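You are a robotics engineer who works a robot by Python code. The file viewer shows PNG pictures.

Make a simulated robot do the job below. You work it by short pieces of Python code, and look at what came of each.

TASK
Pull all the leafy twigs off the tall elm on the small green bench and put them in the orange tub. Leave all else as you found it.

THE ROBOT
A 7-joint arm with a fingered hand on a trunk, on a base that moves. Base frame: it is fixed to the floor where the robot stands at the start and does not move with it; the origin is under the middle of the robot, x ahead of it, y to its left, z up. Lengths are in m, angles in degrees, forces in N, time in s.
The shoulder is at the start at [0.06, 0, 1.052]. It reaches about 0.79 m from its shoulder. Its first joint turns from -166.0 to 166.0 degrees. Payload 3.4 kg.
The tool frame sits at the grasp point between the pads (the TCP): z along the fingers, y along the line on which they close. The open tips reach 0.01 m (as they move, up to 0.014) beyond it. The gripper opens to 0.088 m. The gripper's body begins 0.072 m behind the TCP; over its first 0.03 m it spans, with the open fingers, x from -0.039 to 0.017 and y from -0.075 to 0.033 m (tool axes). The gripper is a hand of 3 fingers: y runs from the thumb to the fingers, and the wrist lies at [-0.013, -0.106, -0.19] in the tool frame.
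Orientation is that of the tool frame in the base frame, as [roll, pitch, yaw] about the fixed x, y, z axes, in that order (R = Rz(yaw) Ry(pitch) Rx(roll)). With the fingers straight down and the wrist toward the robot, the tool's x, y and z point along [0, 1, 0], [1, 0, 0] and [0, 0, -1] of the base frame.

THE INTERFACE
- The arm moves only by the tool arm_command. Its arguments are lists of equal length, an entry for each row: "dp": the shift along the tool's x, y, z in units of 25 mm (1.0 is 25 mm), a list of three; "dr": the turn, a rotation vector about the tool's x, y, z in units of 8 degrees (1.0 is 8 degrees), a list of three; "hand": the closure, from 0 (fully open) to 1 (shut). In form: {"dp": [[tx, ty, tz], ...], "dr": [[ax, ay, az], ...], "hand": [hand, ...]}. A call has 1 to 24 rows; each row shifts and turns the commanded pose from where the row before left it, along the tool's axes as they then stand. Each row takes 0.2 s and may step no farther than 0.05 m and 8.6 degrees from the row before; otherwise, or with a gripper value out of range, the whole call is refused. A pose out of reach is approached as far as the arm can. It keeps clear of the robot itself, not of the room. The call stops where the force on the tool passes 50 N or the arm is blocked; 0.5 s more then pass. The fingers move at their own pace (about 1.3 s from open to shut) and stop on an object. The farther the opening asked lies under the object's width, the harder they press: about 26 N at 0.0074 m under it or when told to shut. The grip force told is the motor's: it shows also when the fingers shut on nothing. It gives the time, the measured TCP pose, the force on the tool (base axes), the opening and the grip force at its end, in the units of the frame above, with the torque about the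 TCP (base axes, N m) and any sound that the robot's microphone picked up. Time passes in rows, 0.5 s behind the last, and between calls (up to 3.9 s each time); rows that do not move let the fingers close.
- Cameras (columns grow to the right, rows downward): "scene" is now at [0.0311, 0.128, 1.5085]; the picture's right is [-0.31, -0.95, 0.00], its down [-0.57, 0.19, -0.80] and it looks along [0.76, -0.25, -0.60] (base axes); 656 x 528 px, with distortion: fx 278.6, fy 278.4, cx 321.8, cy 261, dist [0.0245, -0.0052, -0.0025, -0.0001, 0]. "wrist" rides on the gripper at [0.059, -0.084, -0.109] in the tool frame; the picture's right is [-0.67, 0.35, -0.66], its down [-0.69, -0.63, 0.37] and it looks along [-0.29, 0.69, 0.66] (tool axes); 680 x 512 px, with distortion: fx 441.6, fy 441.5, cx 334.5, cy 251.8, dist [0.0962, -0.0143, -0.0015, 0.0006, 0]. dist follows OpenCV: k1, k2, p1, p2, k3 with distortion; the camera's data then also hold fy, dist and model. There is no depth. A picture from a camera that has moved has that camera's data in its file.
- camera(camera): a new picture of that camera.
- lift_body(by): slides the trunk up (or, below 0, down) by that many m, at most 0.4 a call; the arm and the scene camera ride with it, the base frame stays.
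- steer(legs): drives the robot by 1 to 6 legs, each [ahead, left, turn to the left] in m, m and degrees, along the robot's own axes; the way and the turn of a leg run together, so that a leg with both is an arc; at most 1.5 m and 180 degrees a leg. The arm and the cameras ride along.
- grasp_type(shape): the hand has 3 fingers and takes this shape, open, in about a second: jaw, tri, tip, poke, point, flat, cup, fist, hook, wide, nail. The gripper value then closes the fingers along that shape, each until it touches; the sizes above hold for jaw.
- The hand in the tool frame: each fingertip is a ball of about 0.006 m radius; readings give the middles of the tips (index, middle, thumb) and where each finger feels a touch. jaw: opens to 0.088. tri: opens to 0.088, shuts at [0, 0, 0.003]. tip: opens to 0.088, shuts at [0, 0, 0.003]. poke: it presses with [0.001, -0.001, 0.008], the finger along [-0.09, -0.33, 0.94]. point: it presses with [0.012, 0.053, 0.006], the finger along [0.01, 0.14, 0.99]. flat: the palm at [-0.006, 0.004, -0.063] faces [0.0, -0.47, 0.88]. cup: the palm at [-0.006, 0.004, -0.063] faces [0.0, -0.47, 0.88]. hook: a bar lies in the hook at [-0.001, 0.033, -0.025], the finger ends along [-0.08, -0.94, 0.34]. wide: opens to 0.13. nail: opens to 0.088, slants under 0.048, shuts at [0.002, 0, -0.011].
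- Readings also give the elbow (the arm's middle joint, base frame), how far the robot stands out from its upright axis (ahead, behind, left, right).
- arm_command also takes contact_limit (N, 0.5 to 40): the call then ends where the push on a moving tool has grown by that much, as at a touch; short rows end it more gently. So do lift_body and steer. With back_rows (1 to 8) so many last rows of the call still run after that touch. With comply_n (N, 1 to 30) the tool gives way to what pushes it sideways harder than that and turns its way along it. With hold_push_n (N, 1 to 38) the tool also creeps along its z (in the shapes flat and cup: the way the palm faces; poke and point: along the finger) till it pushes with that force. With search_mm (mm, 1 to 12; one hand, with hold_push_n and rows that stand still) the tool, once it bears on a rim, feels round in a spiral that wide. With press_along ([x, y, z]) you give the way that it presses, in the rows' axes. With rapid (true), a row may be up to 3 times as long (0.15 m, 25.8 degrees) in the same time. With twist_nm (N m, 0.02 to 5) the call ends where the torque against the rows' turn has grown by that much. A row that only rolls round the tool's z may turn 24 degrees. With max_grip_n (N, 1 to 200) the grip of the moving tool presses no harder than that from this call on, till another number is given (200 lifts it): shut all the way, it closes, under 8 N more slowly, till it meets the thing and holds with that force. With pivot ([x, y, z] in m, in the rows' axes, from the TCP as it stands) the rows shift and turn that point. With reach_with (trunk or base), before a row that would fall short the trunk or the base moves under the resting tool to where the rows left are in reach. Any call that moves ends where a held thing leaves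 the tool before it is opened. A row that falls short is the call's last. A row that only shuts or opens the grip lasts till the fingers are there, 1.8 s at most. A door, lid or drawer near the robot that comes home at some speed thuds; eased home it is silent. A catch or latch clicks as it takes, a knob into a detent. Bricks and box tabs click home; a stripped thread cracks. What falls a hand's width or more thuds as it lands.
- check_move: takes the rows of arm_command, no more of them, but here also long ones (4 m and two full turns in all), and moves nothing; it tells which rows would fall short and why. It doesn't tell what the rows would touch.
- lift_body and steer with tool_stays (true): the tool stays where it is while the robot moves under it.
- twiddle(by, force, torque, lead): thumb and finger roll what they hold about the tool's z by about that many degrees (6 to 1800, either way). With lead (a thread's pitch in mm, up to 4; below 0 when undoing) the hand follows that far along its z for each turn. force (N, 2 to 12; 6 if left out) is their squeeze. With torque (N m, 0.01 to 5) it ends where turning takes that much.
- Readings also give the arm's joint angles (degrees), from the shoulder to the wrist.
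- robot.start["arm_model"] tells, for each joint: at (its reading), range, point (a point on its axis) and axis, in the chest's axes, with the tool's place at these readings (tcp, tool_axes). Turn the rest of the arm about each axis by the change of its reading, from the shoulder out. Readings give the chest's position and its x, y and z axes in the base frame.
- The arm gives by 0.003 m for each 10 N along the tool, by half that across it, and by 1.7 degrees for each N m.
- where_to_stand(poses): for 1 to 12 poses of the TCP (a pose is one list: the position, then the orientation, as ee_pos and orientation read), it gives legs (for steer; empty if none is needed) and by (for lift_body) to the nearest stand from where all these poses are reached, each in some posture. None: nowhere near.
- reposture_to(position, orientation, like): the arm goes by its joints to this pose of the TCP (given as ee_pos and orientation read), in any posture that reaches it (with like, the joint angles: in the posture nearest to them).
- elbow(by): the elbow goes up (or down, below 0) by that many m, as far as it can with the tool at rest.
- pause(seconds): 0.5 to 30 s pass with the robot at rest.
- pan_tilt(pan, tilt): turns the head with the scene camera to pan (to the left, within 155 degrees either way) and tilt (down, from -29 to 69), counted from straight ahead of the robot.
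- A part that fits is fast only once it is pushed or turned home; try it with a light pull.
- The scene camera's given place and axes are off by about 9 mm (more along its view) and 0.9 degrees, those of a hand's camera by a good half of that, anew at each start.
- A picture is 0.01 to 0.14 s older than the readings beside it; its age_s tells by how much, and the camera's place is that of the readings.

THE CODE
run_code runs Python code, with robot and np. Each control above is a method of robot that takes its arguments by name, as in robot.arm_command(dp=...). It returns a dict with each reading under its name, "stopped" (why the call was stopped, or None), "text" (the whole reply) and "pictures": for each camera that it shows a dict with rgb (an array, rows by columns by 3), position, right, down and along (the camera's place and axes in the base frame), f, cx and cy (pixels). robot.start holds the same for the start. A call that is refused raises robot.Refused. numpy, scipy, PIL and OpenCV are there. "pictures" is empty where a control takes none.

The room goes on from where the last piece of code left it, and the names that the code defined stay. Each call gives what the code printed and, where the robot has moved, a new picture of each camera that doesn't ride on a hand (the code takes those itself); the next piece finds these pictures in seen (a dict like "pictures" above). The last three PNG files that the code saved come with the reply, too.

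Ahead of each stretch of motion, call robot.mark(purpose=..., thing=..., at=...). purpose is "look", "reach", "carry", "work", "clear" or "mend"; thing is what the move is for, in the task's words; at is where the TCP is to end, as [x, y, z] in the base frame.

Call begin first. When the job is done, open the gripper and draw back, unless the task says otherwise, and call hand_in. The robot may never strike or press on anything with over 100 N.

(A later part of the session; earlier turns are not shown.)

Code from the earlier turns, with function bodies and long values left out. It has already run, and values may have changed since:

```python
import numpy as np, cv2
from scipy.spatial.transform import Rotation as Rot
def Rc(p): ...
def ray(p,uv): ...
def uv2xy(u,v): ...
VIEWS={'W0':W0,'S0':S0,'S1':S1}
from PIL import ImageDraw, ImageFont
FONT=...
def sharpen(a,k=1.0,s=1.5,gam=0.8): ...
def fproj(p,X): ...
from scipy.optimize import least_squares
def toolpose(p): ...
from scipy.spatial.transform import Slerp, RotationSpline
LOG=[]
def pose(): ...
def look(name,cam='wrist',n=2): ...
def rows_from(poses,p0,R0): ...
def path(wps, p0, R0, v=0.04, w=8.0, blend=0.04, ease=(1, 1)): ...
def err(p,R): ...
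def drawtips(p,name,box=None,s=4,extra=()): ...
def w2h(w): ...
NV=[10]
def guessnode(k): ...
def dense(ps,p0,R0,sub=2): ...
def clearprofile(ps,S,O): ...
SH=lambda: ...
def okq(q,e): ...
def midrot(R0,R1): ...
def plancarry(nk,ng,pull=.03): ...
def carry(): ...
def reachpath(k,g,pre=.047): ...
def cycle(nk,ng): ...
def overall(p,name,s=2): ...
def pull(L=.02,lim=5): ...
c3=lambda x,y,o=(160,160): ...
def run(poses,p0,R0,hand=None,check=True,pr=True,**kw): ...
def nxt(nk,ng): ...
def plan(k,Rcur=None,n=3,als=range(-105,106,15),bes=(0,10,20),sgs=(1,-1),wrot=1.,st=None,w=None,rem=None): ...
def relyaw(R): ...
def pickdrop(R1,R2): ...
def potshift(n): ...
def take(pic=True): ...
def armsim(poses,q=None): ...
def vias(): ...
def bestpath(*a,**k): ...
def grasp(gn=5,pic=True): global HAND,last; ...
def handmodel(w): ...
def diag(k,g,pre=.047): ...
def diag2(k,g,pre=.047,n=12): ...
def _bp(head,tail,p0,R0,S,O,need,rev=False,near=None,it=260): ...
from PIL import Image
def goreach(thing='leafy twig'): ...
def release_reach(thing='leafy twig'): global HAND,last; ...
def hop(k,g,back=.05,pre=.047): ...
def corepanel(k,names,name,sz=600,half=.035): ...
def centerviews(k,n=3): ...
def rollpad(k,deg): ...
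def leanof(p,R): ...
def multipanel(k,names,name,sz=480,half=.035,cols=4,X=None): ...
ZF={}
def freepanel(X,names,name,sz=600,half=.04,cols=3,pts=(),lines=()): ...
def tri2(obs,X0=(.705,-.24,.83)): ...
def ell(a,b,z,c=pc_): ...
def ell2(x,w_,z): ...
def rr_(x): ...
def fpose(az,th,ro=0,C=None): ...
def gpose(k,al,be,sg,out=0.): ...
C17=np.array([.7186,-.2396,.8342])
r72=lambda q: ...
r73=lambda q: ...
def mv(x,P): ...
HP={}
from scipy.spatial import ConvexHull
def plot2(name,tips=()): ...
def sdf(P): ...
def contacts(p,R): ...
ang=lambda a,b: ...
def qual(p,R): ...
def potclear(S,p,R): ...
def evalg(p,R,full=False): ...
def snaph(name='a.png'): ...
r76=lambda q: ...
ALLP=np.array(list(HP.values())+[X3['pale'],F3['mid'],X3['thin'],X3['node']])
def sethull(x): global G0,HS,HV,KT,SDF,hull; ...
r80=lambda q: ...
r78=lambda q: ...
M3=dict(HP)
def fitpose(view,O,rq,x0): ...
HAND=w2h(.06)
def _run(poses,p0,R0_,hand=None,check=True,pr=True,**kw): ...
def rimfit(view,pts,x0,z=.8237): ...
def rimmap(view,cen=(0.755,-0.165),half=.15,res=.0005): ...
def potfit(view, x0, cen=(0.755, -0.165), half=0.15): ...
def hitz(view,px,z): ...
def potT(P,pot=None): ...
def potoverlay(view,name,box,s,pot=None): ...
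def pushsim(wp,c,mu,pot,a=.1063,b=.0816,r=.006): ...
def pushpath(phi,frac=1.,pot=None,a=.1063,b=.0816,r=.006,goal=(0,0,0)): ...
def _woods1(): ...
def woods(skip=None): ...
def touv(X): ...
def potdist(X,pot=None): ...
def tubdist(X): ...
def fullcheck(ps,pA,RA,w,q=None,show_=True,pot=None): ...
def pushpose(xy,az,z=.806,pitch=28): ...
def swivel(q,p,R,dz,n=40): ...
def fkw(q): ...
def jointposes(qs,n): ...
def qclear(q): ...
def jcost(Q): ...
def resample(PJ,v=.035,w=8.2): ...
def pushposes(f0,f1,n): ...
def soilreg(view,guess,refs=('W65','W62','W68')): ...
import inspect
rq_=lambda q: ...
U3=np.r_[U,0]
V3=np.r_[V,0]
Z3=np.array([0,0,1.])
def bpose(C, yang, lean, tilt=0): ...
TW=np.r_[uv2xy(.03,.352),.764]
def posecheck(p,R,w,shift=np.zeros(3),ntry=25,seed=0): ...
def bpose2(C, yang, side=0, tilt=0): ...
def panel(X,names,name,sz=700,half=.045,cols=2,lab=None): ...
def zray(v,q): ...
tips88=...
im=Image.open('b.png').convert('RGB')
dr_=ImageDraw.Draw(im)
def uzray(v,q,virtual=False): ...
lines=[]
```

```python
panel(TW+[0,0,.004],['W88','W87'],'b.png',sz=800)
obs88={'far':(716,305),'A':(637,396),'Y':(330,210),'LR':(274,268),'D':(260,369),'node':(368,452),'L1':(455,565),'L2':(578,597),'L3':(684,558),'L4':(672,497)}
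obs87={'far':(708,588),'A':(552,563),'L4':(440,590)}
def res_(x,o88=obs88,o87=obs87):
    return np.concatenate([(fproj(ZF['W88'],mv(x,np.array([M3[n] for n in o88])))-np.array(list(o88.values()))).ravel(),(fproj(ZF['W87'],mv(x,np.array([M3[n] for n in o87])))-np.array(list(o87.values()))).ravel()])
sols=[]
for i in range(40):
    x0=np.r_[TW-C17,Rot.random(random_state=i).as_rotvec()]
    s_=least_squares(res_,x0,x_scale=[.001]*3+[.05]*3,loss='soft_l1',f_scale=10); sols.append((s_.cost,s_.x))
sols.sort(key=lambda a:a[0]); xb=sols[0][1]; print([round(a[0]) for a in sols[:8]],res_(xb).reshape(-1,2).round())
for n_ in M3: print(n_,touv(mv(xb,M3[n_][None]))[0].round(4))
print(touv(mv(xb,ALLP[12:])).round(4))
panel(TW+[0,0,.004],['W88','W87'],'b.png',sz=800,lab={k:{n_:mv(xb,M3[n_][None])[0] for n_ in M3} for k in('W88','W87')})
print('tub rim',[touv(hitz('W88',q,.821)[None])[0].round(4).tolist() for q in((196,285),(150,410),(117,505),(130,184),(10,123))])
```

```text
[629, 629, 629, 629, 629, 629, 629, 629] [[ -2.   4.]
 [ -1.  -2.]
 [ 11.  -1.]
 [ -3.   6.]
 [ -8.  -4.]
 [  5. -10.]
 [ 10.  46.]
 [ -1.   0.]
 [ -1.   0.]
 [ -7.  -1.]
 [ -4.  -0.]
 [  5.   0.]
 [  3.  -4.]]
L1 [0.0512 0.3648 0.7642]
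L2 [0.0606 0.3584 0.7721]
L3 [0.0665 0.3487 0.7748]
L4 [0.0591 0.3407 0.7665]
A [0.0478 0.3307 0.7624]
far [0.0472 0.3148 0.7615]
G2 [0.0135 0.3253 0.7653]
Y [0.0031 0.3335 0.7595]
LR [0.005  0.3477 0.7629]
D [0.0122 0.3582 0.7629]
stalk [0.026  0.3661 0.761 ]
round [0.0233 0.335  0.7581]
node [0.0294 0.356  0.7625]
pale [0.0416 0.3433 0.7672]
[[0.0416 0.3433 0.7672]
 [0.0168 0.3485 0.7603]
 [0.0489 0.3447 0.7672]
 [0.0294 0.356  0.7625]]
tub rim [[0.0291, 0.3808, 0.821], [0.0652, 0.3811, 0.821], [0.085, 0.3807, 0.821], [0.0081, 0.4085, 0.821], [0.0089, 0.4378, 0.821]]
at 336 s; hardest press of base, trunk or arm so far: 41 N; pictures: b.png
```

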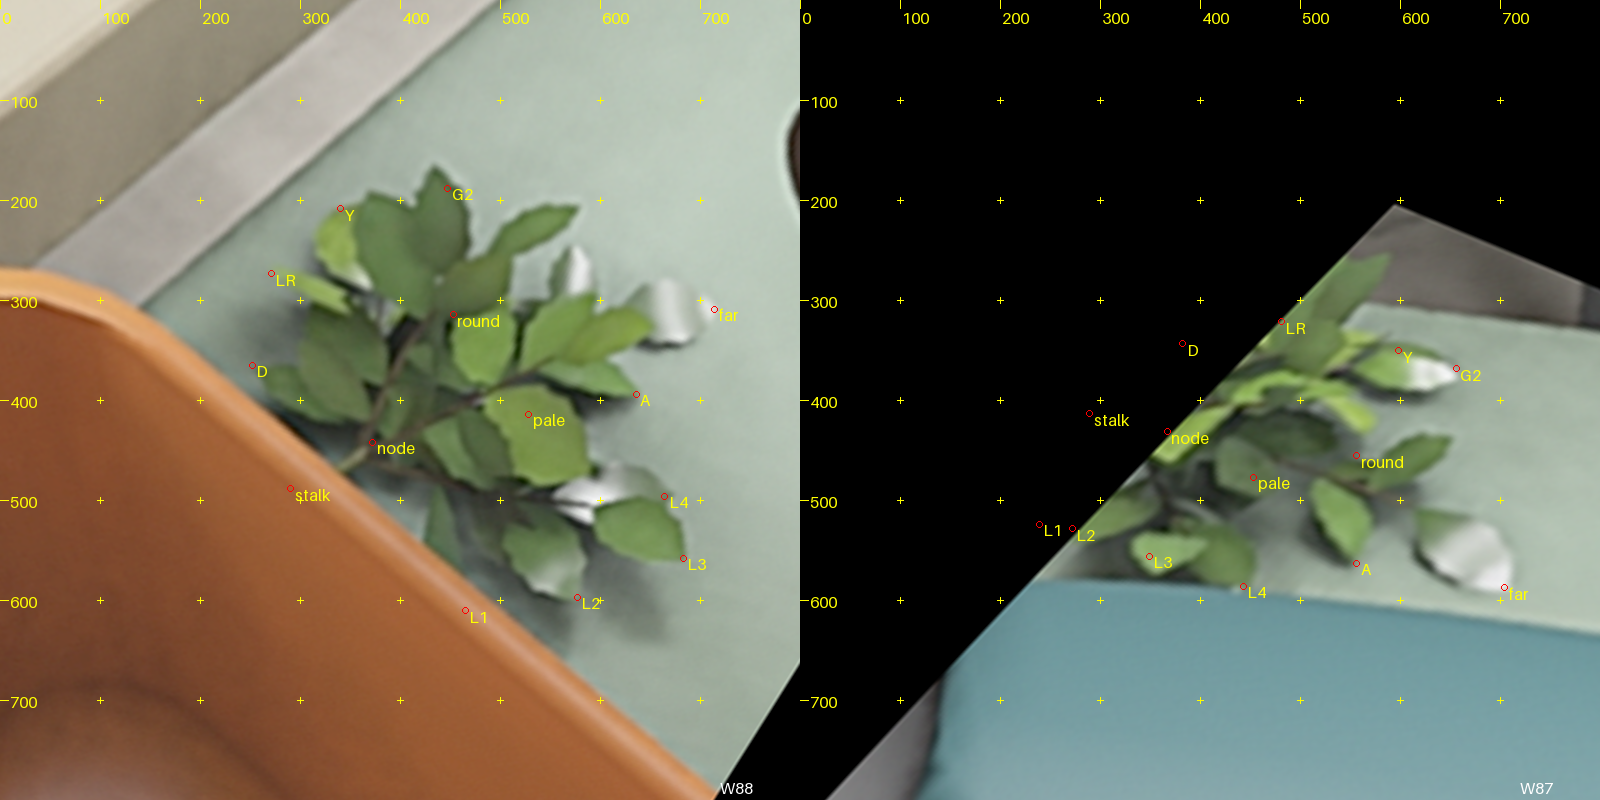

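```python
import time
TP={n_:touv(mv(xb,M3[n_][None]))[0] for n_ in HP}
def p88(q,z):
    o_,d_=zray(ZF['W88'],q); return touv((o_+d_*(z-o_[2])/d_[2])[None])[0]
UP={'t2':((435,165),.783,.001),'t3':((368,192),.780,.003),'t1':((578,205),.777,.002),'c1':((654,327),.780,.001),'big':((588,472),.779,.001),'ol':((303,345),.774,.004),'c3':((595,293),.780,.002),'g2':((578,245),.768,.001)}
def variant(seed):
    rg=np.random.default_rng(seed); P=np.array(list(TP.values())+[p88(q,z+rg.normal()*s) for q,z,s in UP.values()])+rg.normal(size=(len(TP)+len(UP),3))*.0007*(seed>0)
    P=P-np.array([.035,.342,.759])
    if seed%4==3: P[:,:2]*=.92
    if seed%8==6:   # plain ellipsoid hypothesis
        a=rg.normal(size=(400,3)); a/=np.linalg.norm(a,axis=1)[:,None]; i=np.arange(60)+.5; ph=np.arccos(1-2*i/60); th=np.pi*(1+5**.5)*i; a=np.c_[np.cos(th)*np.sin(ph),np.sin(th)*np.sin(ph),np.cos(ph)]
        P=(a*[.029,.02,.008])@Rot.from_euler('z',10,degrees=True).as_matrix().T+[0,-.002,.008]
    h=ConvexHull(P); return P[h.vertices],h,P
SG=.0015; SG0=np.array([-.051,-.045,-.021]); SGN=np.array([69,61,45])
GPs=np.stack(np.meshgrid(*[SG0[i]+SG*np.arange(SGN[i]) for i in range(3)],indexing='ij'),-1).reshape(-1,3)
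def closest(P,h,X):
    best=np.full(len(X),1e9); cp=np.zeros_like(X)
    for sx in h.simplices:
        a,b,c=P[sx]; n=np.cross(b-a,c-a); n/=np.linalg.norm(n); Y=X-((X-a)@n)[:,None]*n
        ins=np.ones(len(X),bool)
        for e0,e1 in((a,b),(b,c),(c,a)): ins&=(Y-e0)@np.cross(n,e1-e0)>=0
        cands=[(Y,ins)]+[(e0+np.clip((X-e0)@(e1-e0)/((e1-e0)@(e1-e0)),0,1)[:,None]*(e1-e0),None) for e0,e1 in((a,b),(b,c),(c,a))]
        for Q_,m in cands:
            d=((X-Q_)**2).sum(1)
            if m is not None: d=np.where(m,d,1e9)
            k=d<best; best[k]=d[k]; cp[k]=Q_[k]
    return cp
t_=time.time(); VAR=[variant(s) for s in range(8)]
CPG=np.array([closest(P,h,GPs) for _,h,P in VAR],dtype=np.float32).reshape(8,*SGN,3); print(time.time()-t_,[len(v[0]) for v in VAR])
```

```text
12.570246934890747 [18, 17, 19, 17, 18, 18, 60, 18]
at 336 s; hardest press of base, trunk or arm so far: 41 N; pictures: none, as the robot has not moved
```

```python
NVX=60; VX=np.array([np.vstack([v[0],np.tile(v[0].mean(0),(NVX-len(v[0]),1))]) for v in VAR],dtype=np.float32)
VX=np.array([v[np.argsort(v[:,2])][:24] if len(VAR[i][0])>24 else v[:24] for i,v in enumerate(VX)])
COM=np.array([v[0].mean(0) for v in VAR],dtype=np.float32)
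def fingers_(hh):
    H_=[.006,.019,.0275,.05]; dip=np.interp(hh,H_,[.0145,.024,.029,.043]); pip=np.interp(hh,H_,[.019,.026,.029,.031]); ip=np.interp(hh,H_,[.017,.029,.035,.044]); o=np.ones_like(hh); out=[]; rad=[]
    for x0,x1,x2 in((.005,.007,.009),(-.009,-.011,-.013)):
        a=np.c_[x0*o,hh,.0035*o]; b=np.c_[x1*o,dip,-.013*o]; c=np.c_[x2*o,pip,-.034*o]
        out+=[a,a*.7+b*.3,a*.35+b*.65,b,b*.6+c*.4]; rad+=[.006,.0062,.0066,.007,.0075]
    a=np.c_[0*o,-hh,.0025*o]; b=np.c_[0*o,-ip,-.017*o]
    out+=[a,a*.78+b*.22,a*.55+b*.45,a*.3+b*.7,b]; rad+=[.006,.0063,.0067,.007,.008]
    return np.stack(out,1).astype(np.float32),np.array(rad,dtype=np.float32)
def cr_(a,b): return np.stack([a[...,1]*b[...,2]-a[...,2]*b[...,1],a[...,2]*b[...,0]-a[...,0]*b[...,2],a[...,0]*b[...,1]-a[...,1]*b[...,0]],-1)
def simpinch(Pp,Rr,w0,vi,mu,Fg=4.,steps=(520,260),dt=.001,mub=.7):
    # Pp,Rr: tool pose in twig-centred bench axes (bench top z=0)
    f4=np.float32; N=len(Pp); m=f4(.03); I=f4(m*.02**2); k=f4(1200); cN=f4(3.); Pp=Pp.astype(f4).copy(); Rr=Rr.astype(f4); mu=mu.astype(f4)
    x=COM[vi].copy(); x[:,2]-=VX[vi][:,:,2].min(1); Rb=np.tile(np.eye(3,dtype=f4),(N,1,1)); v=np.zeros((N,3),f4); om=np.zeros((N,3),f4)
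    VB=VX[vi]-COM[vi][:,None]; hh=(w0/2+.006).astype(f4); sF=np.zeros((N,15,3),f4); sB=np.zeros((N,24,2),f4); Sp=None; Ft=np.zeros(N,f4); flat=CPG.reshape(-1,3); st=np.array([SGN[1]*SGN[2],SGN[2],1]); off=vi*int(np.prod(SGN))
    for it in range(sum(steps)):
        hh=np.maximum(hh-dt*f4(.045)*np.clip((Fg-Ft)/Fg*1.5,-.3,1)*(it>30),.0062).astype(f4)
        if it>=steps[0]: Pp[:,2]+=dt*.08*min(1,(it-steps[0])/40)
        L_,rad=fingers_(hh); S=L_@Rr.transpose(0,2,1)+Pp[:,None]; Vs=np.zeros_like(S) if Sp is None else (S-Sp)/dt; Sp=S
        Sb=(S-x[:,None])@Rb+COM[vi][:,None]; g=np.clip((Sb-SG0.astype(f4))/f4(SG),0,(SGN-1.001).astype(f4)); gi=g.astype(np.int32); fr=g-gi.astype(f4); base=gi@st+off[:,None]; cp=0
        for a in(0,1):
            for b in(0,1):
                wab=(fr[...,0] if a else 1-fr[...,0])*(fr[...,1] if b else 1-fr[...,1]); ix=base+a*st[0]+b*st[1]
                cp=cp+flat[ix]*(wab*(1-fr[...,2]))[...,None]+flat[ix+1]*(wab*fr[...,2])[...,None]
        d=(cp-Sb)@Rb.transpose(0,2,1); dist=np.sqrt((d*d).sum(-1))+f4(1e-9); n=d/dist[...,None]; pen=rad-dist; r=S+d-x[:,None]
        vr=v[:,None]+cr_(om[:,None],r)-Vs; vn=(vr*n).sum(-1); fn=np.maximum(k*pen-cN*vn*np.clip(pen/1e-4,0,1),0)*(pen>0)
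        sF+=vr*dt; sF-=n*(sF*n).sum(-1)[...,None]; sl=np.sqrt((sF*sF).sum(-1))+f4(1e-12); sF*=np.minimum(1,mu[:,None]*fn/(k*sl))[...,None]
        F=n*fn[...,None]-k*sF; Ft=.8*Ft+.2*np.maximum(fn[:,10:].sum(1),fn[:,:10].sum(1))
        rb=VB@Rb.transpose(0,2,1); pz=-(x[:,None,2]+rb[...,2]); vb=v[:,None]+cr_(om[:,None],rb); fb=np.maximum(f4(800)*pz-f4(1.5)*vb[...,2]*np.clip(pz/2e-5,0,1),0)*(pz>0)
        sB+=vb[...,:2]*dt; sl=np.sqrt((sB*sB).sum(-1))+f4(1e-12); sB*=np.minimum(1,mub*fb/(800*sl))[...,None]; FB=np.concatenate([-800*sB,fb[...,None]],-1)
        Fs=F.sum(1)+FB.sum(1); Fs[:,2]-=.06; Ts=cr_(r,F).sum(1)+cr_(rb,FB).sum(1)
        v=(v+Fs/m*dt)*f4(.985); om=(om+Ts/I*dt)*f4(.95); x=x+v*dt; w_=om*dt
        K=np.zeros((N,3,3),f4); K[:,0,1]=-w_[:,2];K[:,0,2]=w_[:,1];K[:,1,0]=w_[:,2];K[:,1,2]=-w_[:,0];K[:,2,0]=-w_[:,1];K[:,2,1]=w_[:,0]
        Rb=Rb+K@Rb+.5*K@(K@Rb)
    low=(x[:,None,2]+(VB@Rb.transpose(0,2,1))[...,2]).min(1)
    return dict(ok=(Ft>Fg*.6)&((x[:,2]-COM[vi][:,2])>.007),w=2*hh-.012,x=x-COM[vi],rot=np.degrees(np.arccos(np.clip((np.trace(Rb,axis1=1,axis2=2)-1)/2,-1,1))),low=low,F=Ft)
BM=np.array([U3,V3,Z3]); TC=np.array([.035,.342,.759])
def cand(yang,s,tilt=0,lean=0,gap=.0007,marg=.006):
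    y=np.array([np.cos(np.radians(yang)),np.sin(np.radians(yang)),0]); t=np.array([-y[1],y[0],0]); P=VAR[0][2]
    lo,hi=(P@y).min(),(P@y).max(); near=np.abs(P@t-s)<.02; lo,hi=(P[near]@y).min(),(P[near]@y).max()
    c=TC+y*(lo+hi)/2+t*s; w=hi-lo+2*marg; p,R=bpose(np.r_[uv2xy(*c[:2]),.765],yang,lean,tilt)
    L_,rad=fingers_(np.array([w/2+.006])); zz=(L_[0]@R.T+p)[:,2]-rad; p=p+[0,0,.759+gap-zz.min()]
    return p,R,w
def batch(cs,nper=8,mus=(.5,1.),seed=0,**kw):
    rg=np.random.default_rng(seed); A=[]
    for p,R,w in cs:
        for mu in mus:
            for j in range(nper): A.append((touv(p[None])[0]-TC+rg.normal(size=3)*[.001,.001,0]+[0,0,rg.uniform(-.0005,.0005)],BM@R,w,j%8,mu))
    o=simpinch(*[np.array([a[i] for a in A]) for i in range(5)],**kw); return {k_:v_.reshape(len(cs),len(mus),nper,*v_.shape[1:]) for k_,v_ in o.items()}
keys=[(ya,s) for ya in range(0,360,30) for s in(-.005,.005)]
t_=time.time(); o=batch([cand(ya,s) for ya,s in keys]); print(time.time()-t_)
for i,k_ in enumerate(keys): print(k_,'w0 %.0f'%(cand(*k_)[2]*1e3),o['ok'][i].sum(1),(o['w'][i,1]*1e3).round().astype(int),o['rot'][i,1].round().astype(int))
```

```text
2.428997755050659
(0, -0.005) w0 75 [4 8] [54 54 55 48 54 55 51 49] [ 9 11  6 15  8 10  5 14]
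(0, 0.005) w0 75 [0 8] [54 54 54 47 55 53 48 49] [10  8 10  9  9  8  6  9]
(30, -0.005) w0 75 [6 8] [51 52 52 46 54 47 48 48] [ 7  8  8 11  6  7  3 10]
(30, 0.005) w0 75 [7 8] [55 54 56 49 57 55 48 51] [7 4 7 6 5 8 5 9]
(60, -0.005) w0 65 [2 8] [41 42 43 31 41 41 38 31] [11 14  9 28 16 12  8 17]
(60, 0.005) w0 65 [7 8] [37 39 42 28 37 37 39 26] [15 13 12 33 15 17  7 28]
(90, -0.005) w0 63 [1 8] [39 40 41 37 38 40 33 33] [ 9 10 11 14 10  8  3 10]
(90, 0.005) w0 63 [5 8] [37 38 38 34 36 37 33 33] [10 10 11 11 10  8  4 11]
(120, -0.005) w0 67 [3 8] [42 41 44 37 42 42 34 37] [10 12 11 11 10  9  4  9]
(120, 0.005) w0 67 [0 8] [44 45 48 35 44 44 34 28] [ 8 10  9 12 10  9  4 36]
(150, -0.005) w0 65 [3 8] [46 46 47 41 45 45 42 41] [ 6  9  8 11  8  5  8  6]
(150, 0.005) w0 65 [1 8] [46 46 46 41 46 44 43 42] [ 9  7  8 12  8  8  5 10]
(180, -0.005) w0 75 [6 8] [55 56 57 50 55 56 51 51] [ 7  6  6 10  8  8  7  8]
(180, 0.005) w0 75 [2 8] [49 50 51 44 49 51 50 47] [12 10 14 13 10  6  4 11]
(210, -0.005) w0 75 [3 8] [31 33 37 23 30 33 46 21] [25 25 22 28 26 23  4 33]
(210, 0.005) w0 75 [5 8] [55 54 55 50 55 55 48 52] [ 7  5  8  9  8 10  4  9]
(240, -0.005) w0 65 [4 8] [38 40 39 32 36 36 37 27] [11 10 12 12 12 13  5 19]
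(240, 0.005) w0 65 [4 8] [39 40 42 28 39 39 40 27] [11 11 11 27 13 12  4 23]
(270, -0.005) w0 63 [4 8] [37 38 40 33 36 37 34 31] [10 11 12 11 11  9  4 11]
(270, 0.005) w0 63 [2 8] [38 39 39 34 37 39 33 31] [ 9 19 17 15 10  9  3 11]
(300, -0.005) w0 67 [2 8] [43 44 46 38 42 42 35 38] [13  9 13 16 10 10  4 18]
(300, 0.005) w0 67 [1 8] [40 42 45 38 40 41 34 30] [ 6  9 12  9  4  6  4  4]
(330, -0.005) w0 65 [6 8] [47 48 47 42 46 46 44 42] [ 7  6  7 10  9  7  3  9]
(330, 0.005) w0 65 [3 8] [45 45 46 40 44 44 40 42] [ 6  6  7 10  9  7  3  8]
at 336 s; hardest press of base, trunk or arm so far: 41 N; pictures: none, as the robot has not moved
```

```python
def wall_d(X):
    q=touv(X); vw=np.interp(q[:,2],[.757,.813,.816,.821],[.393,.385,.381,.381]); dv=np.where(q[:,1]>.388,q[:,1]-.388,vw-q[:,1]); dz=q[:,2]-.822
    dt_=np.where(dz>0,np.hypot(np.maximum(dv,0),dz),np.minimum(np.where(q[:,1]>.388,-abs(dv),dv),np.hypot(.381-q[:,1],np.maximum(.816-q[:,2],0))))
    du=q[:,0]+.012; dz=q[:,2]-.798; ds=np.where((du>0)&(dz>0),np.hypot(du,dz),np.maximum(du,dz))
    return dt_,ds
def cclear(p,R,w):
    S=handmodel(w); m=[1,1]
    for t in(0,.01,.02,.035,.05,.065):
        a,b=wall_d(S[:,:3]@R.T+p-R[:,2]*t); m=[min(m[0],(a-S[:,3]).min()),min(m[1],(b-S[:,3]).min())]
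    return m[0],m[1],np.linalg.norm(p-R@np.array([.013,.106,.19])-SH())
src=inspect.getsource(simpinch).replace('def simpinch','def simpinch2').replace('k=f4(1200); cN=f4(3.)','k=f4(2600); cN=f4(4.)').replace('steps=(520,260),dt=.001','steps=(1000,700),dt=.0006').replace('f4(.985)','f4(.995)').replace('f4(.95)','f4(.985)').replace('dt*.08*','dt*.05*')
exec(src); simpinch_old=simpinch; simpinch=simpinch2
keys=[];cs=[]
for ya in(215,225,235,245,255):
  for s in(-.008,-.004,0,.004,.008):
    for tilt in(-10,-5,0):
      for lean in(8,16,24):
        c=cand(ya,s,tilt,lean,marg=.005); a,b,D=cclear(*c)
        if a>.002 and b>.003 and D<.60: keys.append((ya,s,tilt,lean,round(a*1e3),round(b*1e3),round(D,3),round(c[2],3))); cs.append(c)
print(len(keys)); t_=time.time(); o=batch(cs,mus=(.5,.7)); print(time.time()-t_)
sc=o['ok'].sum((1,2))
for i in np.argsort(-sc)[:40]: print(keys[i],o['ok'][i].sum(1),np.median(o['w'][i,1]*1e3).round(),np.median(o['rot'][i,1]).round())
```

```text
29
6.036703109741211
(225, 0.004, 0, 8, 6, 5, np.float64(0.53), np.float64(0.067)) [7 7] 28.0 40.0
(225, 0.008, -5, 16, 9, 10, np.float64(0.505), np.float64(0.067)) [6 7] 45.0 16.0
(225, 0.008, 0, 8, 9, 8, np.float64(0.527), np.float64(0.067)) [4 8] 44.0 31.0
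(235, -0.004, 0, 24, 4, 7, np.float64(0.51), np.float64(0.064)) [4 7] 26.0 22.0
(225, 0.008, -5, 24, 15, 11, np.float64(0.489), np.float64(0.067)) [3 7] 44.0 31.0
(225, 0.008, -5, 8, 4, 9, np.float64(0.524), np.float64(0.067)) [3 7] 44.0 23.0
(235, 0.008, 0, 8, 2, 15, np.float64(0.541), np.float64(0.064)) [1 7] 27.0 38.0
(235, 0, 0, 16, 2, 9, np.float64(0.526), np.float64(0.064)) [2 6] 23.0 38.0
(215, 0.008, -10, 24, 21, 4, np.float64(0.478), np.float64(0.071)) [0 7] 42.0 24.0
(225, 0.004, 0, 16, 11, 6, np.float64(0.51), np.float64(0.067)) [2 5] 23.0 41.0
(225, 0.008, -10, 16, 5, 12, np.float64(0.504), np.float64(0.067)) [1 5] 43.0 24.0
(225, 0.008, 0, 16, 14, 9, np.float64(0.507), np.float64(0.067)) [0 6] 43.0 31.0
(225, 0.008, -10, 24, 10, 13, np.float64(0.489), np.float64(0.067)) [1 4] 26.0 21.0
(225, 0.004, -5, 24, 12, 9, np.float64(0.492), np.float64(0.067)) [2 2] 15.0 20.0
(235, 0.004, 0, 16, 4, 13, np.float64(0.522), np.float64(0.064)) [0 4] 24.0 32.0
(235, 0.008, -5, 24, 6, 19, np.float64(0.502), np.float64(0.064)) [1 3] 19.0 41.0
(235, 0.004, -5, 24, 3, 16, np.float64(0.506), np.float64(0.064)) [1 3] 21.0 30.0
(235, 0.004, 0, 24, 9, 14, np.float64(0.503), np.float64(0.064)) [0 3] 15.0 18.0
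(225, 0.004, -5, 16, 7, 7, np.float64(0.508), np.float64(0.067)) [1 2] 17.0 19.0
(235, 0, 0, 24, 6, 10, np.float64(0.506), np.float64(0.064)) [0 3] 17.0 15.0
(225, 0.004, 0, 24, 16, 7, np.float64(0.492), np.float64(0.067)) [0 3] 13.0 20.0
(225, 0, -5, 24, 9, 5, np.float64(0.496), np.float64(0.068)) [0 3] 17.0 17.0
(225, 0, -5, 16, 4, 3, np.float64(0.512), np.float64(0.068)) [0 2] 14.0 14.0
(225, 0, -10, 24, 5, 7, np.float64(0.496), np.float64(0.068)) [0 2] 15.0 23.0
(235, 0.008, 0, 24, 11, 17, np.float64(0.499), np.float64(0.064)) [0 2] 12.0 30.0
(235, 0.008, 0, 16, 7, 16, np.float64(0.519), np.float64(0.064)) [0 2] 15.0 31.0
(225, 0.008, 0, 24, 19, 10, np.float64(0.489), np.float64(0.067)) [0 2] 12.0 22.0
(225, 0.004, -10, 16, 2, 9, np.float64(0.507), np.float64(0.067)) [1 0] 9.0 21.0
(225, 0.004, -10, 24, 7, 11, np.float64(0.492), np.float64(0.067)) [0 1] 12.0 24.0
at 336 s; hardest press of base, trunk or arm so far: 41 N; pictures: none, as the robot has not moved
```

```python
ss=(-.008,-.004,0,.004,.008,.012); yas=list(range(0,360,15))
keys=[(ya,s) for ya in yas for s in ss]; cs=[cand(ya,s,marg=.005) for ya,s in keys]
t_=time.time(); o=batch(cs,mus=(.45,.65)); print(time.time()-t_)
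ok=o['ok'].sum(2).reshape(len(yas),len(ss),2)
for i,ya in enumerate(yas):
    print(ya,' '.join('%d/%d'%tuple(a) for a in ok[i]),' clear:',' '.join('%d,%d'%tuple(np.round(np.array(cclear(*cs[i*len(ss)+j])[:2])*1e3)) for j in range(len(ss))) if 180<=ya<=255 else '', 'D %.3f'%cclear(*cs[i*len(ss)+3])[2])
```

```text
37.17877197265625
0 1/4 5/8 3/5 1/6 1/4 0/1  clear:  D 0.722
15 2/3 5/8 5/7 3/7 2/6 0/3  clear:  D 0.718
30 3/8 6/8 7/6 8/8 5/7 0/0  clear:  D 0.708
45 2/8 5/8 6/8 6/8 5/5 1/3  clear:  D 0.692
60 5/8 3/8 5/8 8/8 8/7 5/7  clear:  D 0.671
75 2/7 2/8 3/8 6/8 7/8 7/8  clear:  D 0.647
90 2/5 2/8 2/8 2/8 5/8 8/8  clear:  D 0.621
105 1/1 1/3 2/8 2/7 2/7 1/8  clear:  D 0.594
120 1/7 1/7 1/7 1/7 1/8 1/8  clear:  D 0.567
135 1/6 1/8 5/8 5/8 3/6 1/5  clear:  D 0.545
150 2/6 3/8 7/8 5/8 5/8 2/7  clear:  D 0.529
165 3/6 6/8 7/8 6/8 5/7 3/6  clear:  D 0.517
180 3/4 7/7 5/7 4/8 0/8 0/3  clear: 10,-12 14,-12 18,-12 22,-12 26,-12 30,-12 D 0.514
195 2/5 7/8 3/8 1/6 0/1 0/0  clear: 8,-16 11,-15 15,-14 19,-12 23,-11 26,-10 D 0.520
210 3/5 7/8 8/6 5/8 2/7 0/1  clear: 0,-13 3,-11 6,-9 9,-7 13,-5 15,1 D 0.534
225 6/8 5/7 6/6 6/7 8/8 1/8  clear: -8,-5 -5,-2 -2,0 0,4 3,7 6,10 D 0.553
240 7/8 7/8 8/8 8/8 6/8 4/7  clear: -13,4 -11,8 -9,11 -7,15 -5,18 -5,25 D 0.578
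255 8/8 8/8 4/8 4/8 4/8 3/7  clear: -15,15 -14,18 -13,22 -12,26 -10,30 -9,33 D 0.605
270 3/8 2/8 2/8 2/6 2/7 1/7  clear:  D 0.631
285 1/8 1/5 2/6 2/8 2/3 1/1  clear:  D 0.657
300 1/6 1/6 3/7 1/5 1/1 1/1  clear:  D 0.679
315 4/8 0/8 0/7 1/7 0/7 0/2  clear:  D 0.699
330 4/7 4/8 5/8 3/7 1/7 0/4  clear:  D 0.715
345 6/8 2/8 2/6 3/4 0/2 0/0  clear:  D 0.721
at 336 s; hardest press of base, trunk or arm so far: 41 N; pictures: none, as the robot has not moved
```

```python
def overlayhand(view,w,name):
    p=VIEWS[view]; tp,tR=toolpose(p); S=handmodel(w); im=Image.fromarray(sharpen(p['rgb'],.8,gam=.7).astype('uint8')).resize((1360,1024),Image.BICUBIC); d=ImageDraw.Draw(im)
    for s_ in S[:-4]:
        c=s_[:3]@tR.T+tp; e=c-p['position']; L=np.linalg.norm(e); e/=L; a=np.cross(e,[0,0,1.]); a/=np.linalg.norm(a); b=np.cross(e,a); th=np.linspace(0,2*np.pi,40); r_=s_[3]
        ring=c-e*r_**2/L+r_*np.sqrt(1-(r_/L)**2)*(np.cos(th)[:,None]*a+np.sin(th)[:,None]*b)
        if (c-p['position'])@Rc(p)[:,2]>.03: d.line([tuple(q) for q in (fproj(p,ring)+.5)*2],fill='yellow')
    im.save(name)
overlayhand('W88',.0814,'a.png'); overlayhand('W87',.036,'b.png')
for ya,s in((225,.008),(232,.005),(240,.002)):
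    p_,R_,w_=cand(ya,s,marg=.005); S=handmodel(w_); a,b=wall_d(S[:,:3]@R_.T+p_); i=np.argsort(a-S[:,3])[:6]; print(ya,[(np.round(S[j]*1e3).astype(int).tolist(),round((a-S[:,3])[j]*1e3)) for j in i])
    i=np.argsort(b-S[:,3])[:3]; print('   slab',[(np.round(S[j]*1e3).astype(int).tolist(),round((b-S[:,3])[j]*1e3)) for j in i])
```

```text
225 [([0, -40, -60, 14], 3), ([0, -40, -53, 12], 3), ([0, -40, -45, 10], 5), ([0, -40, -67, 15], 6), ([0, -40, -38, 10], 8), ([0, -40, -75, 17], 10)]
   slab [([6, 49, -4, 7], 7), ([7, 36, -13, 8], 15), ([6, 38, -5, 7], 15)]
232 [([0, -40, -53, 12], -3), ([0, -40, -60, 14], -2), ([0, -40, -45, 10], -1), ([0, -40, -67, 15], 2), ([0, -40, -38, 10], 3), ([0, -40, -31, 9], 6)]
   slab [([6, 48, -4, 7], 10), ([7, 36, -13, 8], 16), ([8, 34, -20, 8], 16)]
240 [([0, -40, -53, 12], -8), ([0, -40, -45, 10], -6), ([0, -40, -60, 14], -5), ([0, -39, -38, 10], 0), ([0, -40, -67, 15], 0), ([0, -39, -31, 9], 1)]
   slab [([6, 47, -4, 7], 13), ([8, 32, -27, 8], 17), ([8, 33, -20, 8], 17)]
at 336 s; hardest press of base, trunk or arm so far: 41 N; pictures: a.png, b.png
```

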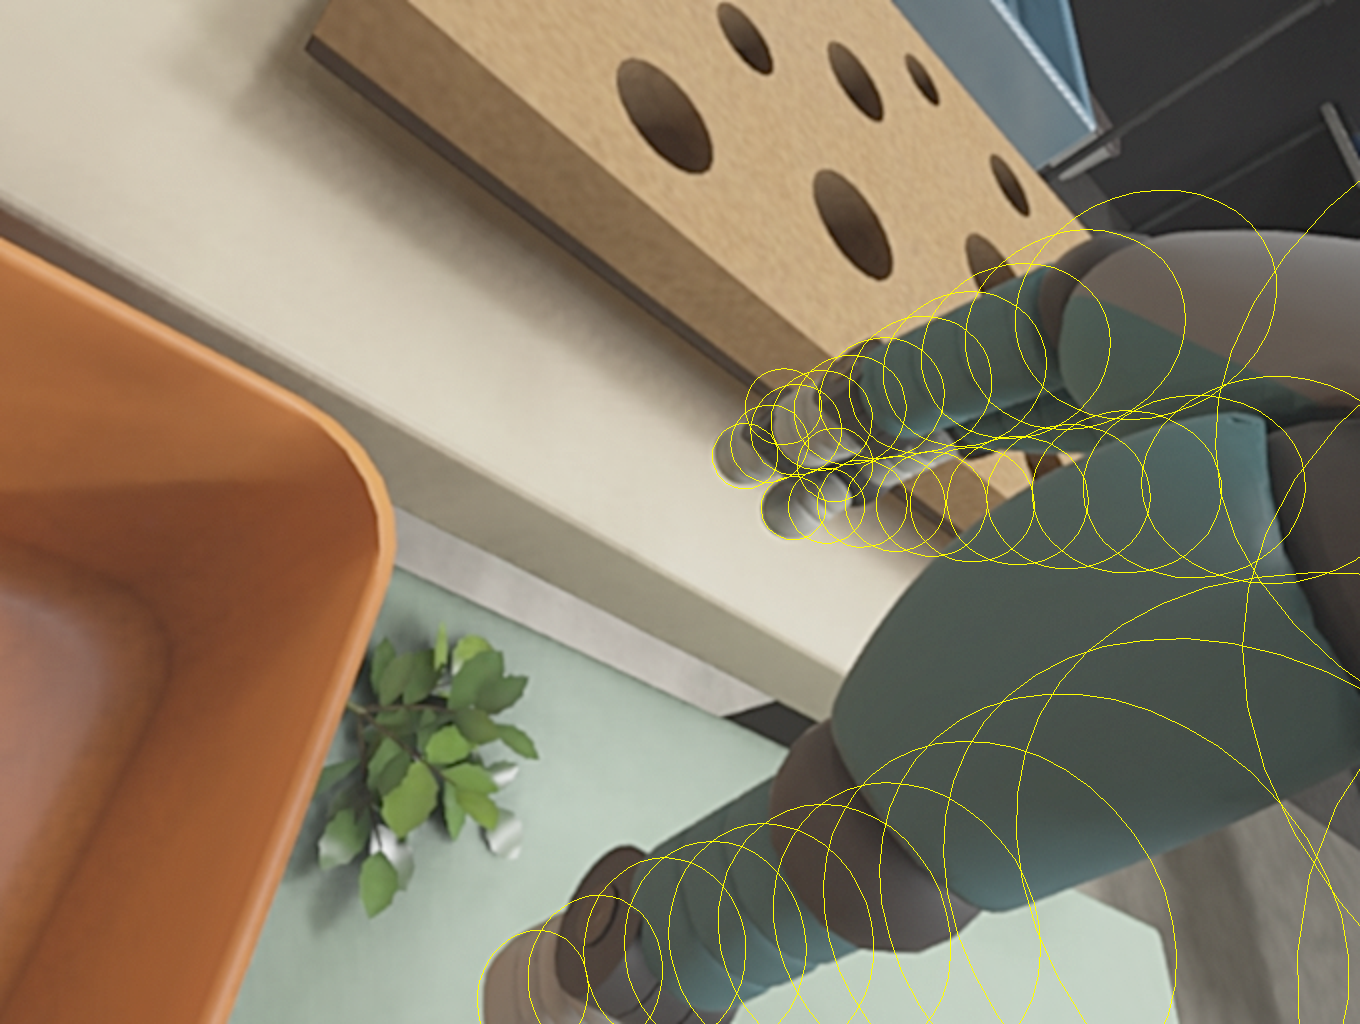

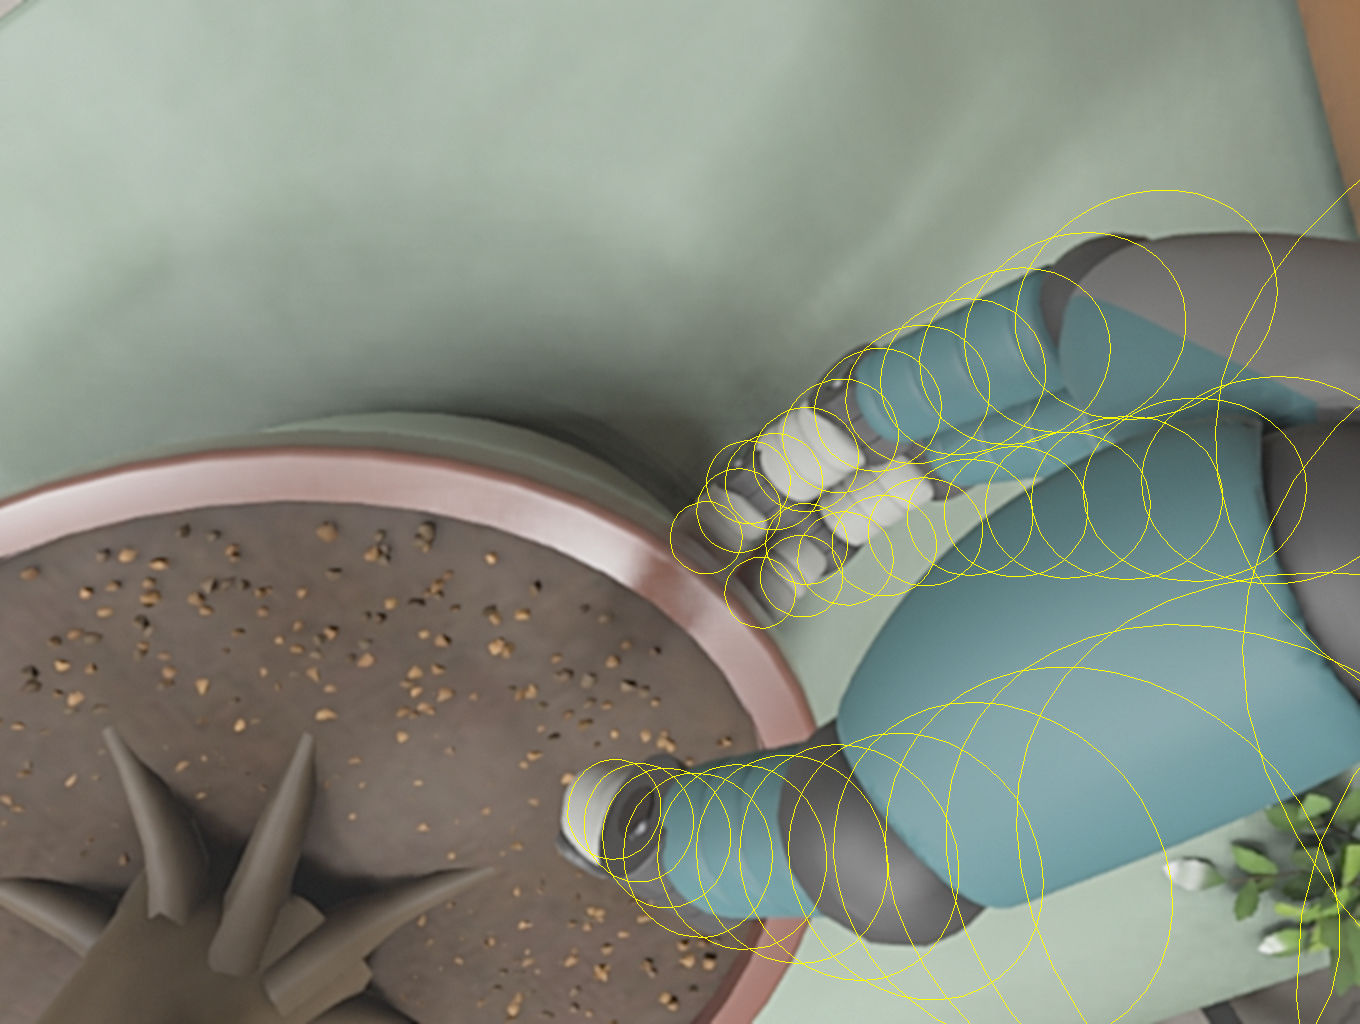

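```python
def toolx0(view,q,x0=0.):
    p=VIEWS[view]; tp,tR=toolpose(p); o_,d_=ray(p,np.array(q,float)/2-.5); o_=(o_-tp)@tR; d_=d_@tR; return (o_+d_*(x0-o_[0])/d_[0])
for view,outer,inner in(('W88',[(700,1008),(780,985),(860,948),(920,950),(985,908),(1100,880),(1270,805),(1355,760)],[(640,850),(700,825),(770,792),(800,735),(835,715),(920,580),(1100,450),(1240,413)]),('W87',[(700,930),(810,915),(900,945),(985,908),(1100,880),(1270,805)],[(690,770),(800,745),(835,715),(920,580),(1100,450),(1240,420)])):
    print(view,'outer',[(toolx0(view,q)[1:]*1e3).round().astype(int).tolist() for q in outer]); print('   inner',[(toolx0(view,q)[1:]*1e3).round().astype(int).tolist() for q in inner])
```

```text
W88 outer [[-48, -25], [-46, -34], [-44, -41], [-44, -47], [-41, -52], [-39, -61], [-35, -72], [-33, -76]]
   inner [[-31, -6], [-29, -16], [-27, -26], [-20, -28], [-18, -32], [0, -40], [11, -61], [7, -74]]
W87 outer [[-41, -21], [-41, -35], [-44, -45], [-41, -52], [-39, -61], [-35, -72]]
   inner [[-21, -10], [-21, -28], [-18, -32], [0, -40], [11, -61], [6, -74]]
at 336 s; hardest press of base, trunk or arm so far: 41 N; pictures: none, as the robot has not moved
```

```python
seenw={}
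for l in LOG:
    if l.get('fingertips') is not None and not any(t is not None for t in (l.get('touch') or [None])): seenw[round(l['grip_width'],3)]=l['fingertips']
for w_ in sorted(seenw): print(w_,seenw[w_])
def hand2(w):
    S=handmodel(w); hh=w/2+.006; ip=np.interp(hh,[.006,.019,.0275,.05],[.017,.029,.035,.044]); th=(np.abs(S[:,0])<1e-9)&(S[:,2]<-.0171); S=S[~th]
    ex=[np.linspace([0,-ip,-.017,.008],[0,-.033,-.041,.011],5),np.linspace([0,-.033,-.041,.011],[0,-.02,-.062,.019],4)]
    box=[[x,y,-.074,.002] for x in(-.037,-.011,.015) for y in np.linspace(-.073,.031,8)]
    return np.vstack([S]+ex+[box])
def cclear2(p,R,w,ts=(0,.005,.01,.015)):
    S=hand2(w); m=[1,1]
    for t in ts:
        a,b=wall_d(S[:,:3]@R.T+p+[0,0,t]); m=[min(m[0],(a-S[:,3]).min()),min(m[1],(b-S[:,3]).min())]
    return m[0],m[1],np.linalg.norm(p-R@np.array([.013,.106,.19])-SH())
ss=(-.003,0,.003,.006,.009); yas=[226,232,238,244]; les=(0,4)
keys=[(ya,le,s) for ya in yas for le in les for s in ss]; cs=[cand(ya,s,-1,le,gap=.0003,marg=.005) for ya,le,s in keys]
t_=time.time(); o=batch(cs,nper=24,mus=(.38,.5),Fg=3.); print(time.time()-t_)
ok=o['ok'].sum(2).reshape(-1,len(ss),2); ro=np.median(o['rot'][:,1],axis=1).reshape(-1,len(ss))
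for i in range(len(ok)):
    print(keys[i*len(ss)][:2],' '.join('%d/%d'%tuple(a) for a in ok[i]),'rot',ro[i].round(),' clear:',' '.join('%d,%d'%tuple(np.round(np.array(cclear2(*cs[i*len(ss)+j])[:2])*1e3)) for j in range(len(ss))),'D %.3f'%cclear2(*cs[i*len(ss)+2])[2])
```

```text
0.036 [[0.005, 0.025, 0.0031], [-0.0091, 0.024, 0.0034], [-0.0002, -0.0249, 0.0037]]
0.037 [[0.0043, 0.0235, 0.0026], [-0.0091, 0.024, 0.0034], [-0.0002, -0.0249, 0.0037]]
0.041 [[0.0052, 0.0268, 0.004], [-0.0083, 0.0269, 0.004], [-0.0005, -0.0276, 0.0025]]
0.042 [[0.0049, 0.027, 0.0027], [-0.0096, 0.0267, 0.0034], [-0.0001, -0.0283, 0.0025]]
0.043 [[0.0056, 0.0276, 0.004], [-0.0102, 0.0283, 0.0029], [0.0007, -0.03, 0.0019]]
0.044 [[0.0059, 0.0278, 0.0026], [-0.0098, 0.0284, 0.0037], [-0.0006, -0.0287, 0.0025]]
0.058 [[0.0052, 0.0343, 0.0024], [-0.009, 0.0348, 0.003], [-0.0002, -0.0362, 0.0034]]
0.062 [[0.0045, 0.0371, 0.0031], [-0.009, 0.0374, 0.0033], [0.0003, -0.0387, 0.0025]]
0.077 [[0.0052, 0.0442, 0.0035], [-0.0086, 0.0427, 0.0046], [0.0002, -0.0439, 0.0028]]
0.081 [[0.0054, 0.0469, 0.0038], [-0.0091, 0.0472, 0.0037], [0.0006, -0.0469, 0.0022]]
24.77265238761902
(226, 0) 17/13 21/21 18/21 19/21 10/22 rot [40. 41. 41. 32. 20.]  clear: 0,-1 2,1 4,4 6,6 8,9 D 0.555
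(226, 4) 15/12 21/20 19/18 20/22 10/21 rot [39. 41. 41. 32. 25.]  clear: 2,-1 4,2 5,5 7,7 10,9 D 0.543
(232, 0) 21/21 21/21 18/16 18/18 18/20 rot [39. 40. 41. 41. 35.]  clear: -2,3 -1,6 1,8 3,10 5,13 D 0.565
(232, 4) 21/20 20/20 18/17 19/19 13/21 rot [39. 41. 41. 41. 36.]  clear: -1,4 1,6 3,8 5,11 6,13 D 0.553
(238, 0) 21/22 18/24 18/24 18/23 21/23 rot [34. 36. 37. 39. 40.]  clear: -4,7 -3,10 -1,12 1,15 2,17 D 0.575
(238, 4) 20/21 17/23 18/22 19/23 10/22 rot [34. 38. 38. 39. 39.]  clear: -3,8 -1,10 0,13 2,15 3,18 D 0.563
(244, 0) 22/23 24/24 20/22 19/22 19/23 rot [27. 32. 34. 37. 37.]  clear: -6,11 -5,14 -3,17 -2,19 -3,25 D 0.586
(244, 4) 19/24 20/22 19/22 13/22 15/18 rot [31. 32. 35. 37. 36.]  clear: -5,12 -4,15 -2,17 -1,20 -2,25 D 0.574
at 336 s; hardest press of base, trunk or arm so far: 41 N; pictures: none, as the robot has not moved
```

```python
pG,RG,wG=cand(234,.004,-1,3,gap=.0003,marg=.005); print(pG,touv(pG[None]),wG,cclear2(pG,RG,wG))
pA,RA=pose()
pP=pG+[0,0,.031]-V3*.005
sl_=Slerp([0,1],Rot.from_matrix([RA,RG]))
psP=path([(pG+[0,0,.062]-V3*.008,sl_(.8).as_matrix(),.02),(pP,RG)],pA,RA,v=.02,w=7)
a_,qP=fullcheck(psP+[(pG,RG)],pA,RA,wG)
ws=np.interp(np.arange(len(psP)),[0,len(psP)-4],[.08,wG-.001])
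print([tuple(np.round(np.array(cclear2(p_,R_,w_+.004,ts=(0,))[:2])*1e3).astype(int).tolist()) for (p_,R_),w_ in zip(psP,ws)])
dp,dr=rows_from(psP+[(pG-[0,0,.004],RG)],pA,RA); print(robot.check_move(dp=dp,dr=dr,hand=[HAND]*len(dp))['text'])
```

```text
[ 0.6814 -0.3849  0.7686] [[0.0382 0.3411 0.7686]] 0.064461605920562 (np.float64(0.0022900396238344327), np.float64(0.010566387521198407), np.float64(0.5583315541458298))
rows 9 min mm wood/pot/tub/bench/wall/handle [ 77.  95.   4.   2. 113. 136.] ikerr 0.0001
   [ 79 115  33  80 133 202] [-28  62 -24  70 -10  22  53] [0.41 0.34 1.2 ]
   [ 83 116  31  78 130 196] [-30  63 -27  69  -9  24  56] [0.41 0.34 1.19]
   [ 88 117  29  75 127 186] [-32  65 -29  68  -8  27  62] [0.41 0.35 1.18]
   [ 93 119  26  71 124 176] [-33  68 -32  65  -6  31  68] [0.41 0.36 1.17]
   [ 96 119  23  66 122 167] [-34  70 -34  62  -5  35  74] [0.41 0.36 1.16]
   [ 98 113  20  58 121 158] [-34  74 -36  58  -3  40  80] [0.41 0.36 1.15]
   [ 96 108  16  46 120 150] [-34  77 -37  53  -2  43  84] [0.4  0.36 1.13]
   [ 92 105  13  36 118 145] [-33  80 -37  50  -2  46  87] [0.4  0.36 1.12]
   [ 84  99   9  17 115 139] [-33  84 -37  45  -2  47  89] [0.4  0.36 1.1 ]
   [ 77  95   4   2 113 136] [-32  87 -37  42  -2  48  90] [0.4  0.36 1.09]
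[(24, 39), (21, 37), (18, 34), (15, 31), (13, 29), (10, 22), (6, 13), (5, 11)]
every row is in reach
fingertips at the last pose, as now bent (base frame): [[0.635, -0.369, 0.763], [0.642, -0.356, 0.762], [0.722, -0.406, 0.763]]
at 336 s; hardest press of base, trunk or arm so far: 41 N; pictures: scene
```

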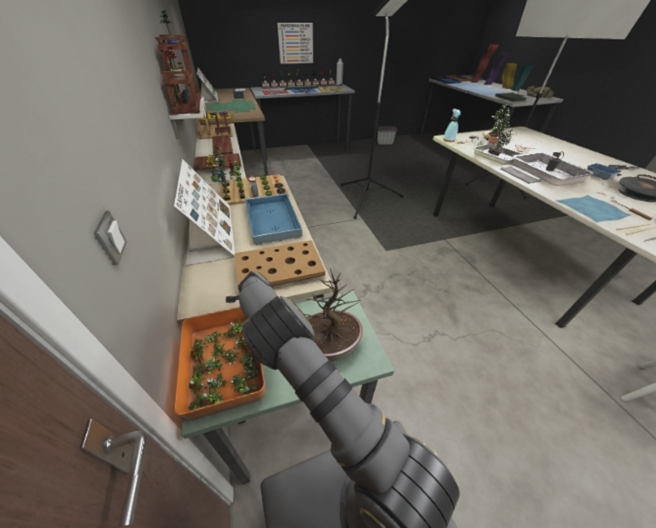

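```python
pA,RA=pose()
pP=pG+[0,0,.031]-V3*.007
psP=path([(pG+[0,0,.062]-V3*.010,sl_(.8).as_matrix(),.02),(pP,RG)],pA,RA,v=.015,w=6)
ws=np.interp(np.arange(len(psP)),[0,len(psP)-5],[.08,wG-.001])
robot.mark(purpose='mend',thing='fallen leafy twig on the bench',at=pG.tolist())
r=run(psP,pA,RA,hand=[w2h(w_) for w_ in ws],contact_limit=4)
print(r['stopped'],err(pP,RG))
n='W%d'%NV[0]; NV[0]+=1; p=look(n,n=6); print(n)
drawtips(p,'a.png',(0,0,680,512),2)
lab_={n_:mv(xb,M3[n_][None])[0] for n_ in HP}; lab_.update({k_:np.r_[uv2xy(*p88(q,z)[:2]),z] for k_,(q,z,s) in UP.items()})
z88=ZF['W88']
panel(TW+[0,0,.004],['W88',n],'b.png',sz=800,lab={'W88':lab_,n:lab_})
```

```text
{'t': 339.3, 'ee_pos': [0.6757, -0.379, 0.7991], 'orientation': [179.1, -2.7, -116.5], 'wrist_force': [0.2, -0.3, 0.4], 'torque': [0.0, 0.0, -0.02], 'grip_width': 0.0687, 'grasp_force': 0.1, 'fingertips': [[0.0043, 0.0381, 0.0037], [-0.0082, 0.039, 0.0025], [0.0002, -0.0392, 0.0027]], 'joint angles': [-32.0, 81.5, -36.5, 46.9, -1.9, 47.3, 87.4], 'elbow': [1.0087, -0.2298, 1.1142], "joints allow a turn about the tool's z of": [10.0, -120.0], 'hardest press of base, trunk or arm so far': '41 N', 'stops so far': 1}
None (array([-0.9,  2.5,  0.2]), array([ 0.2, -0.2, -0.1]))
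W89
at 339 s; hardest press of base, trunk or arm so far: 41 N; pictures: scene, a.png, b.png
```

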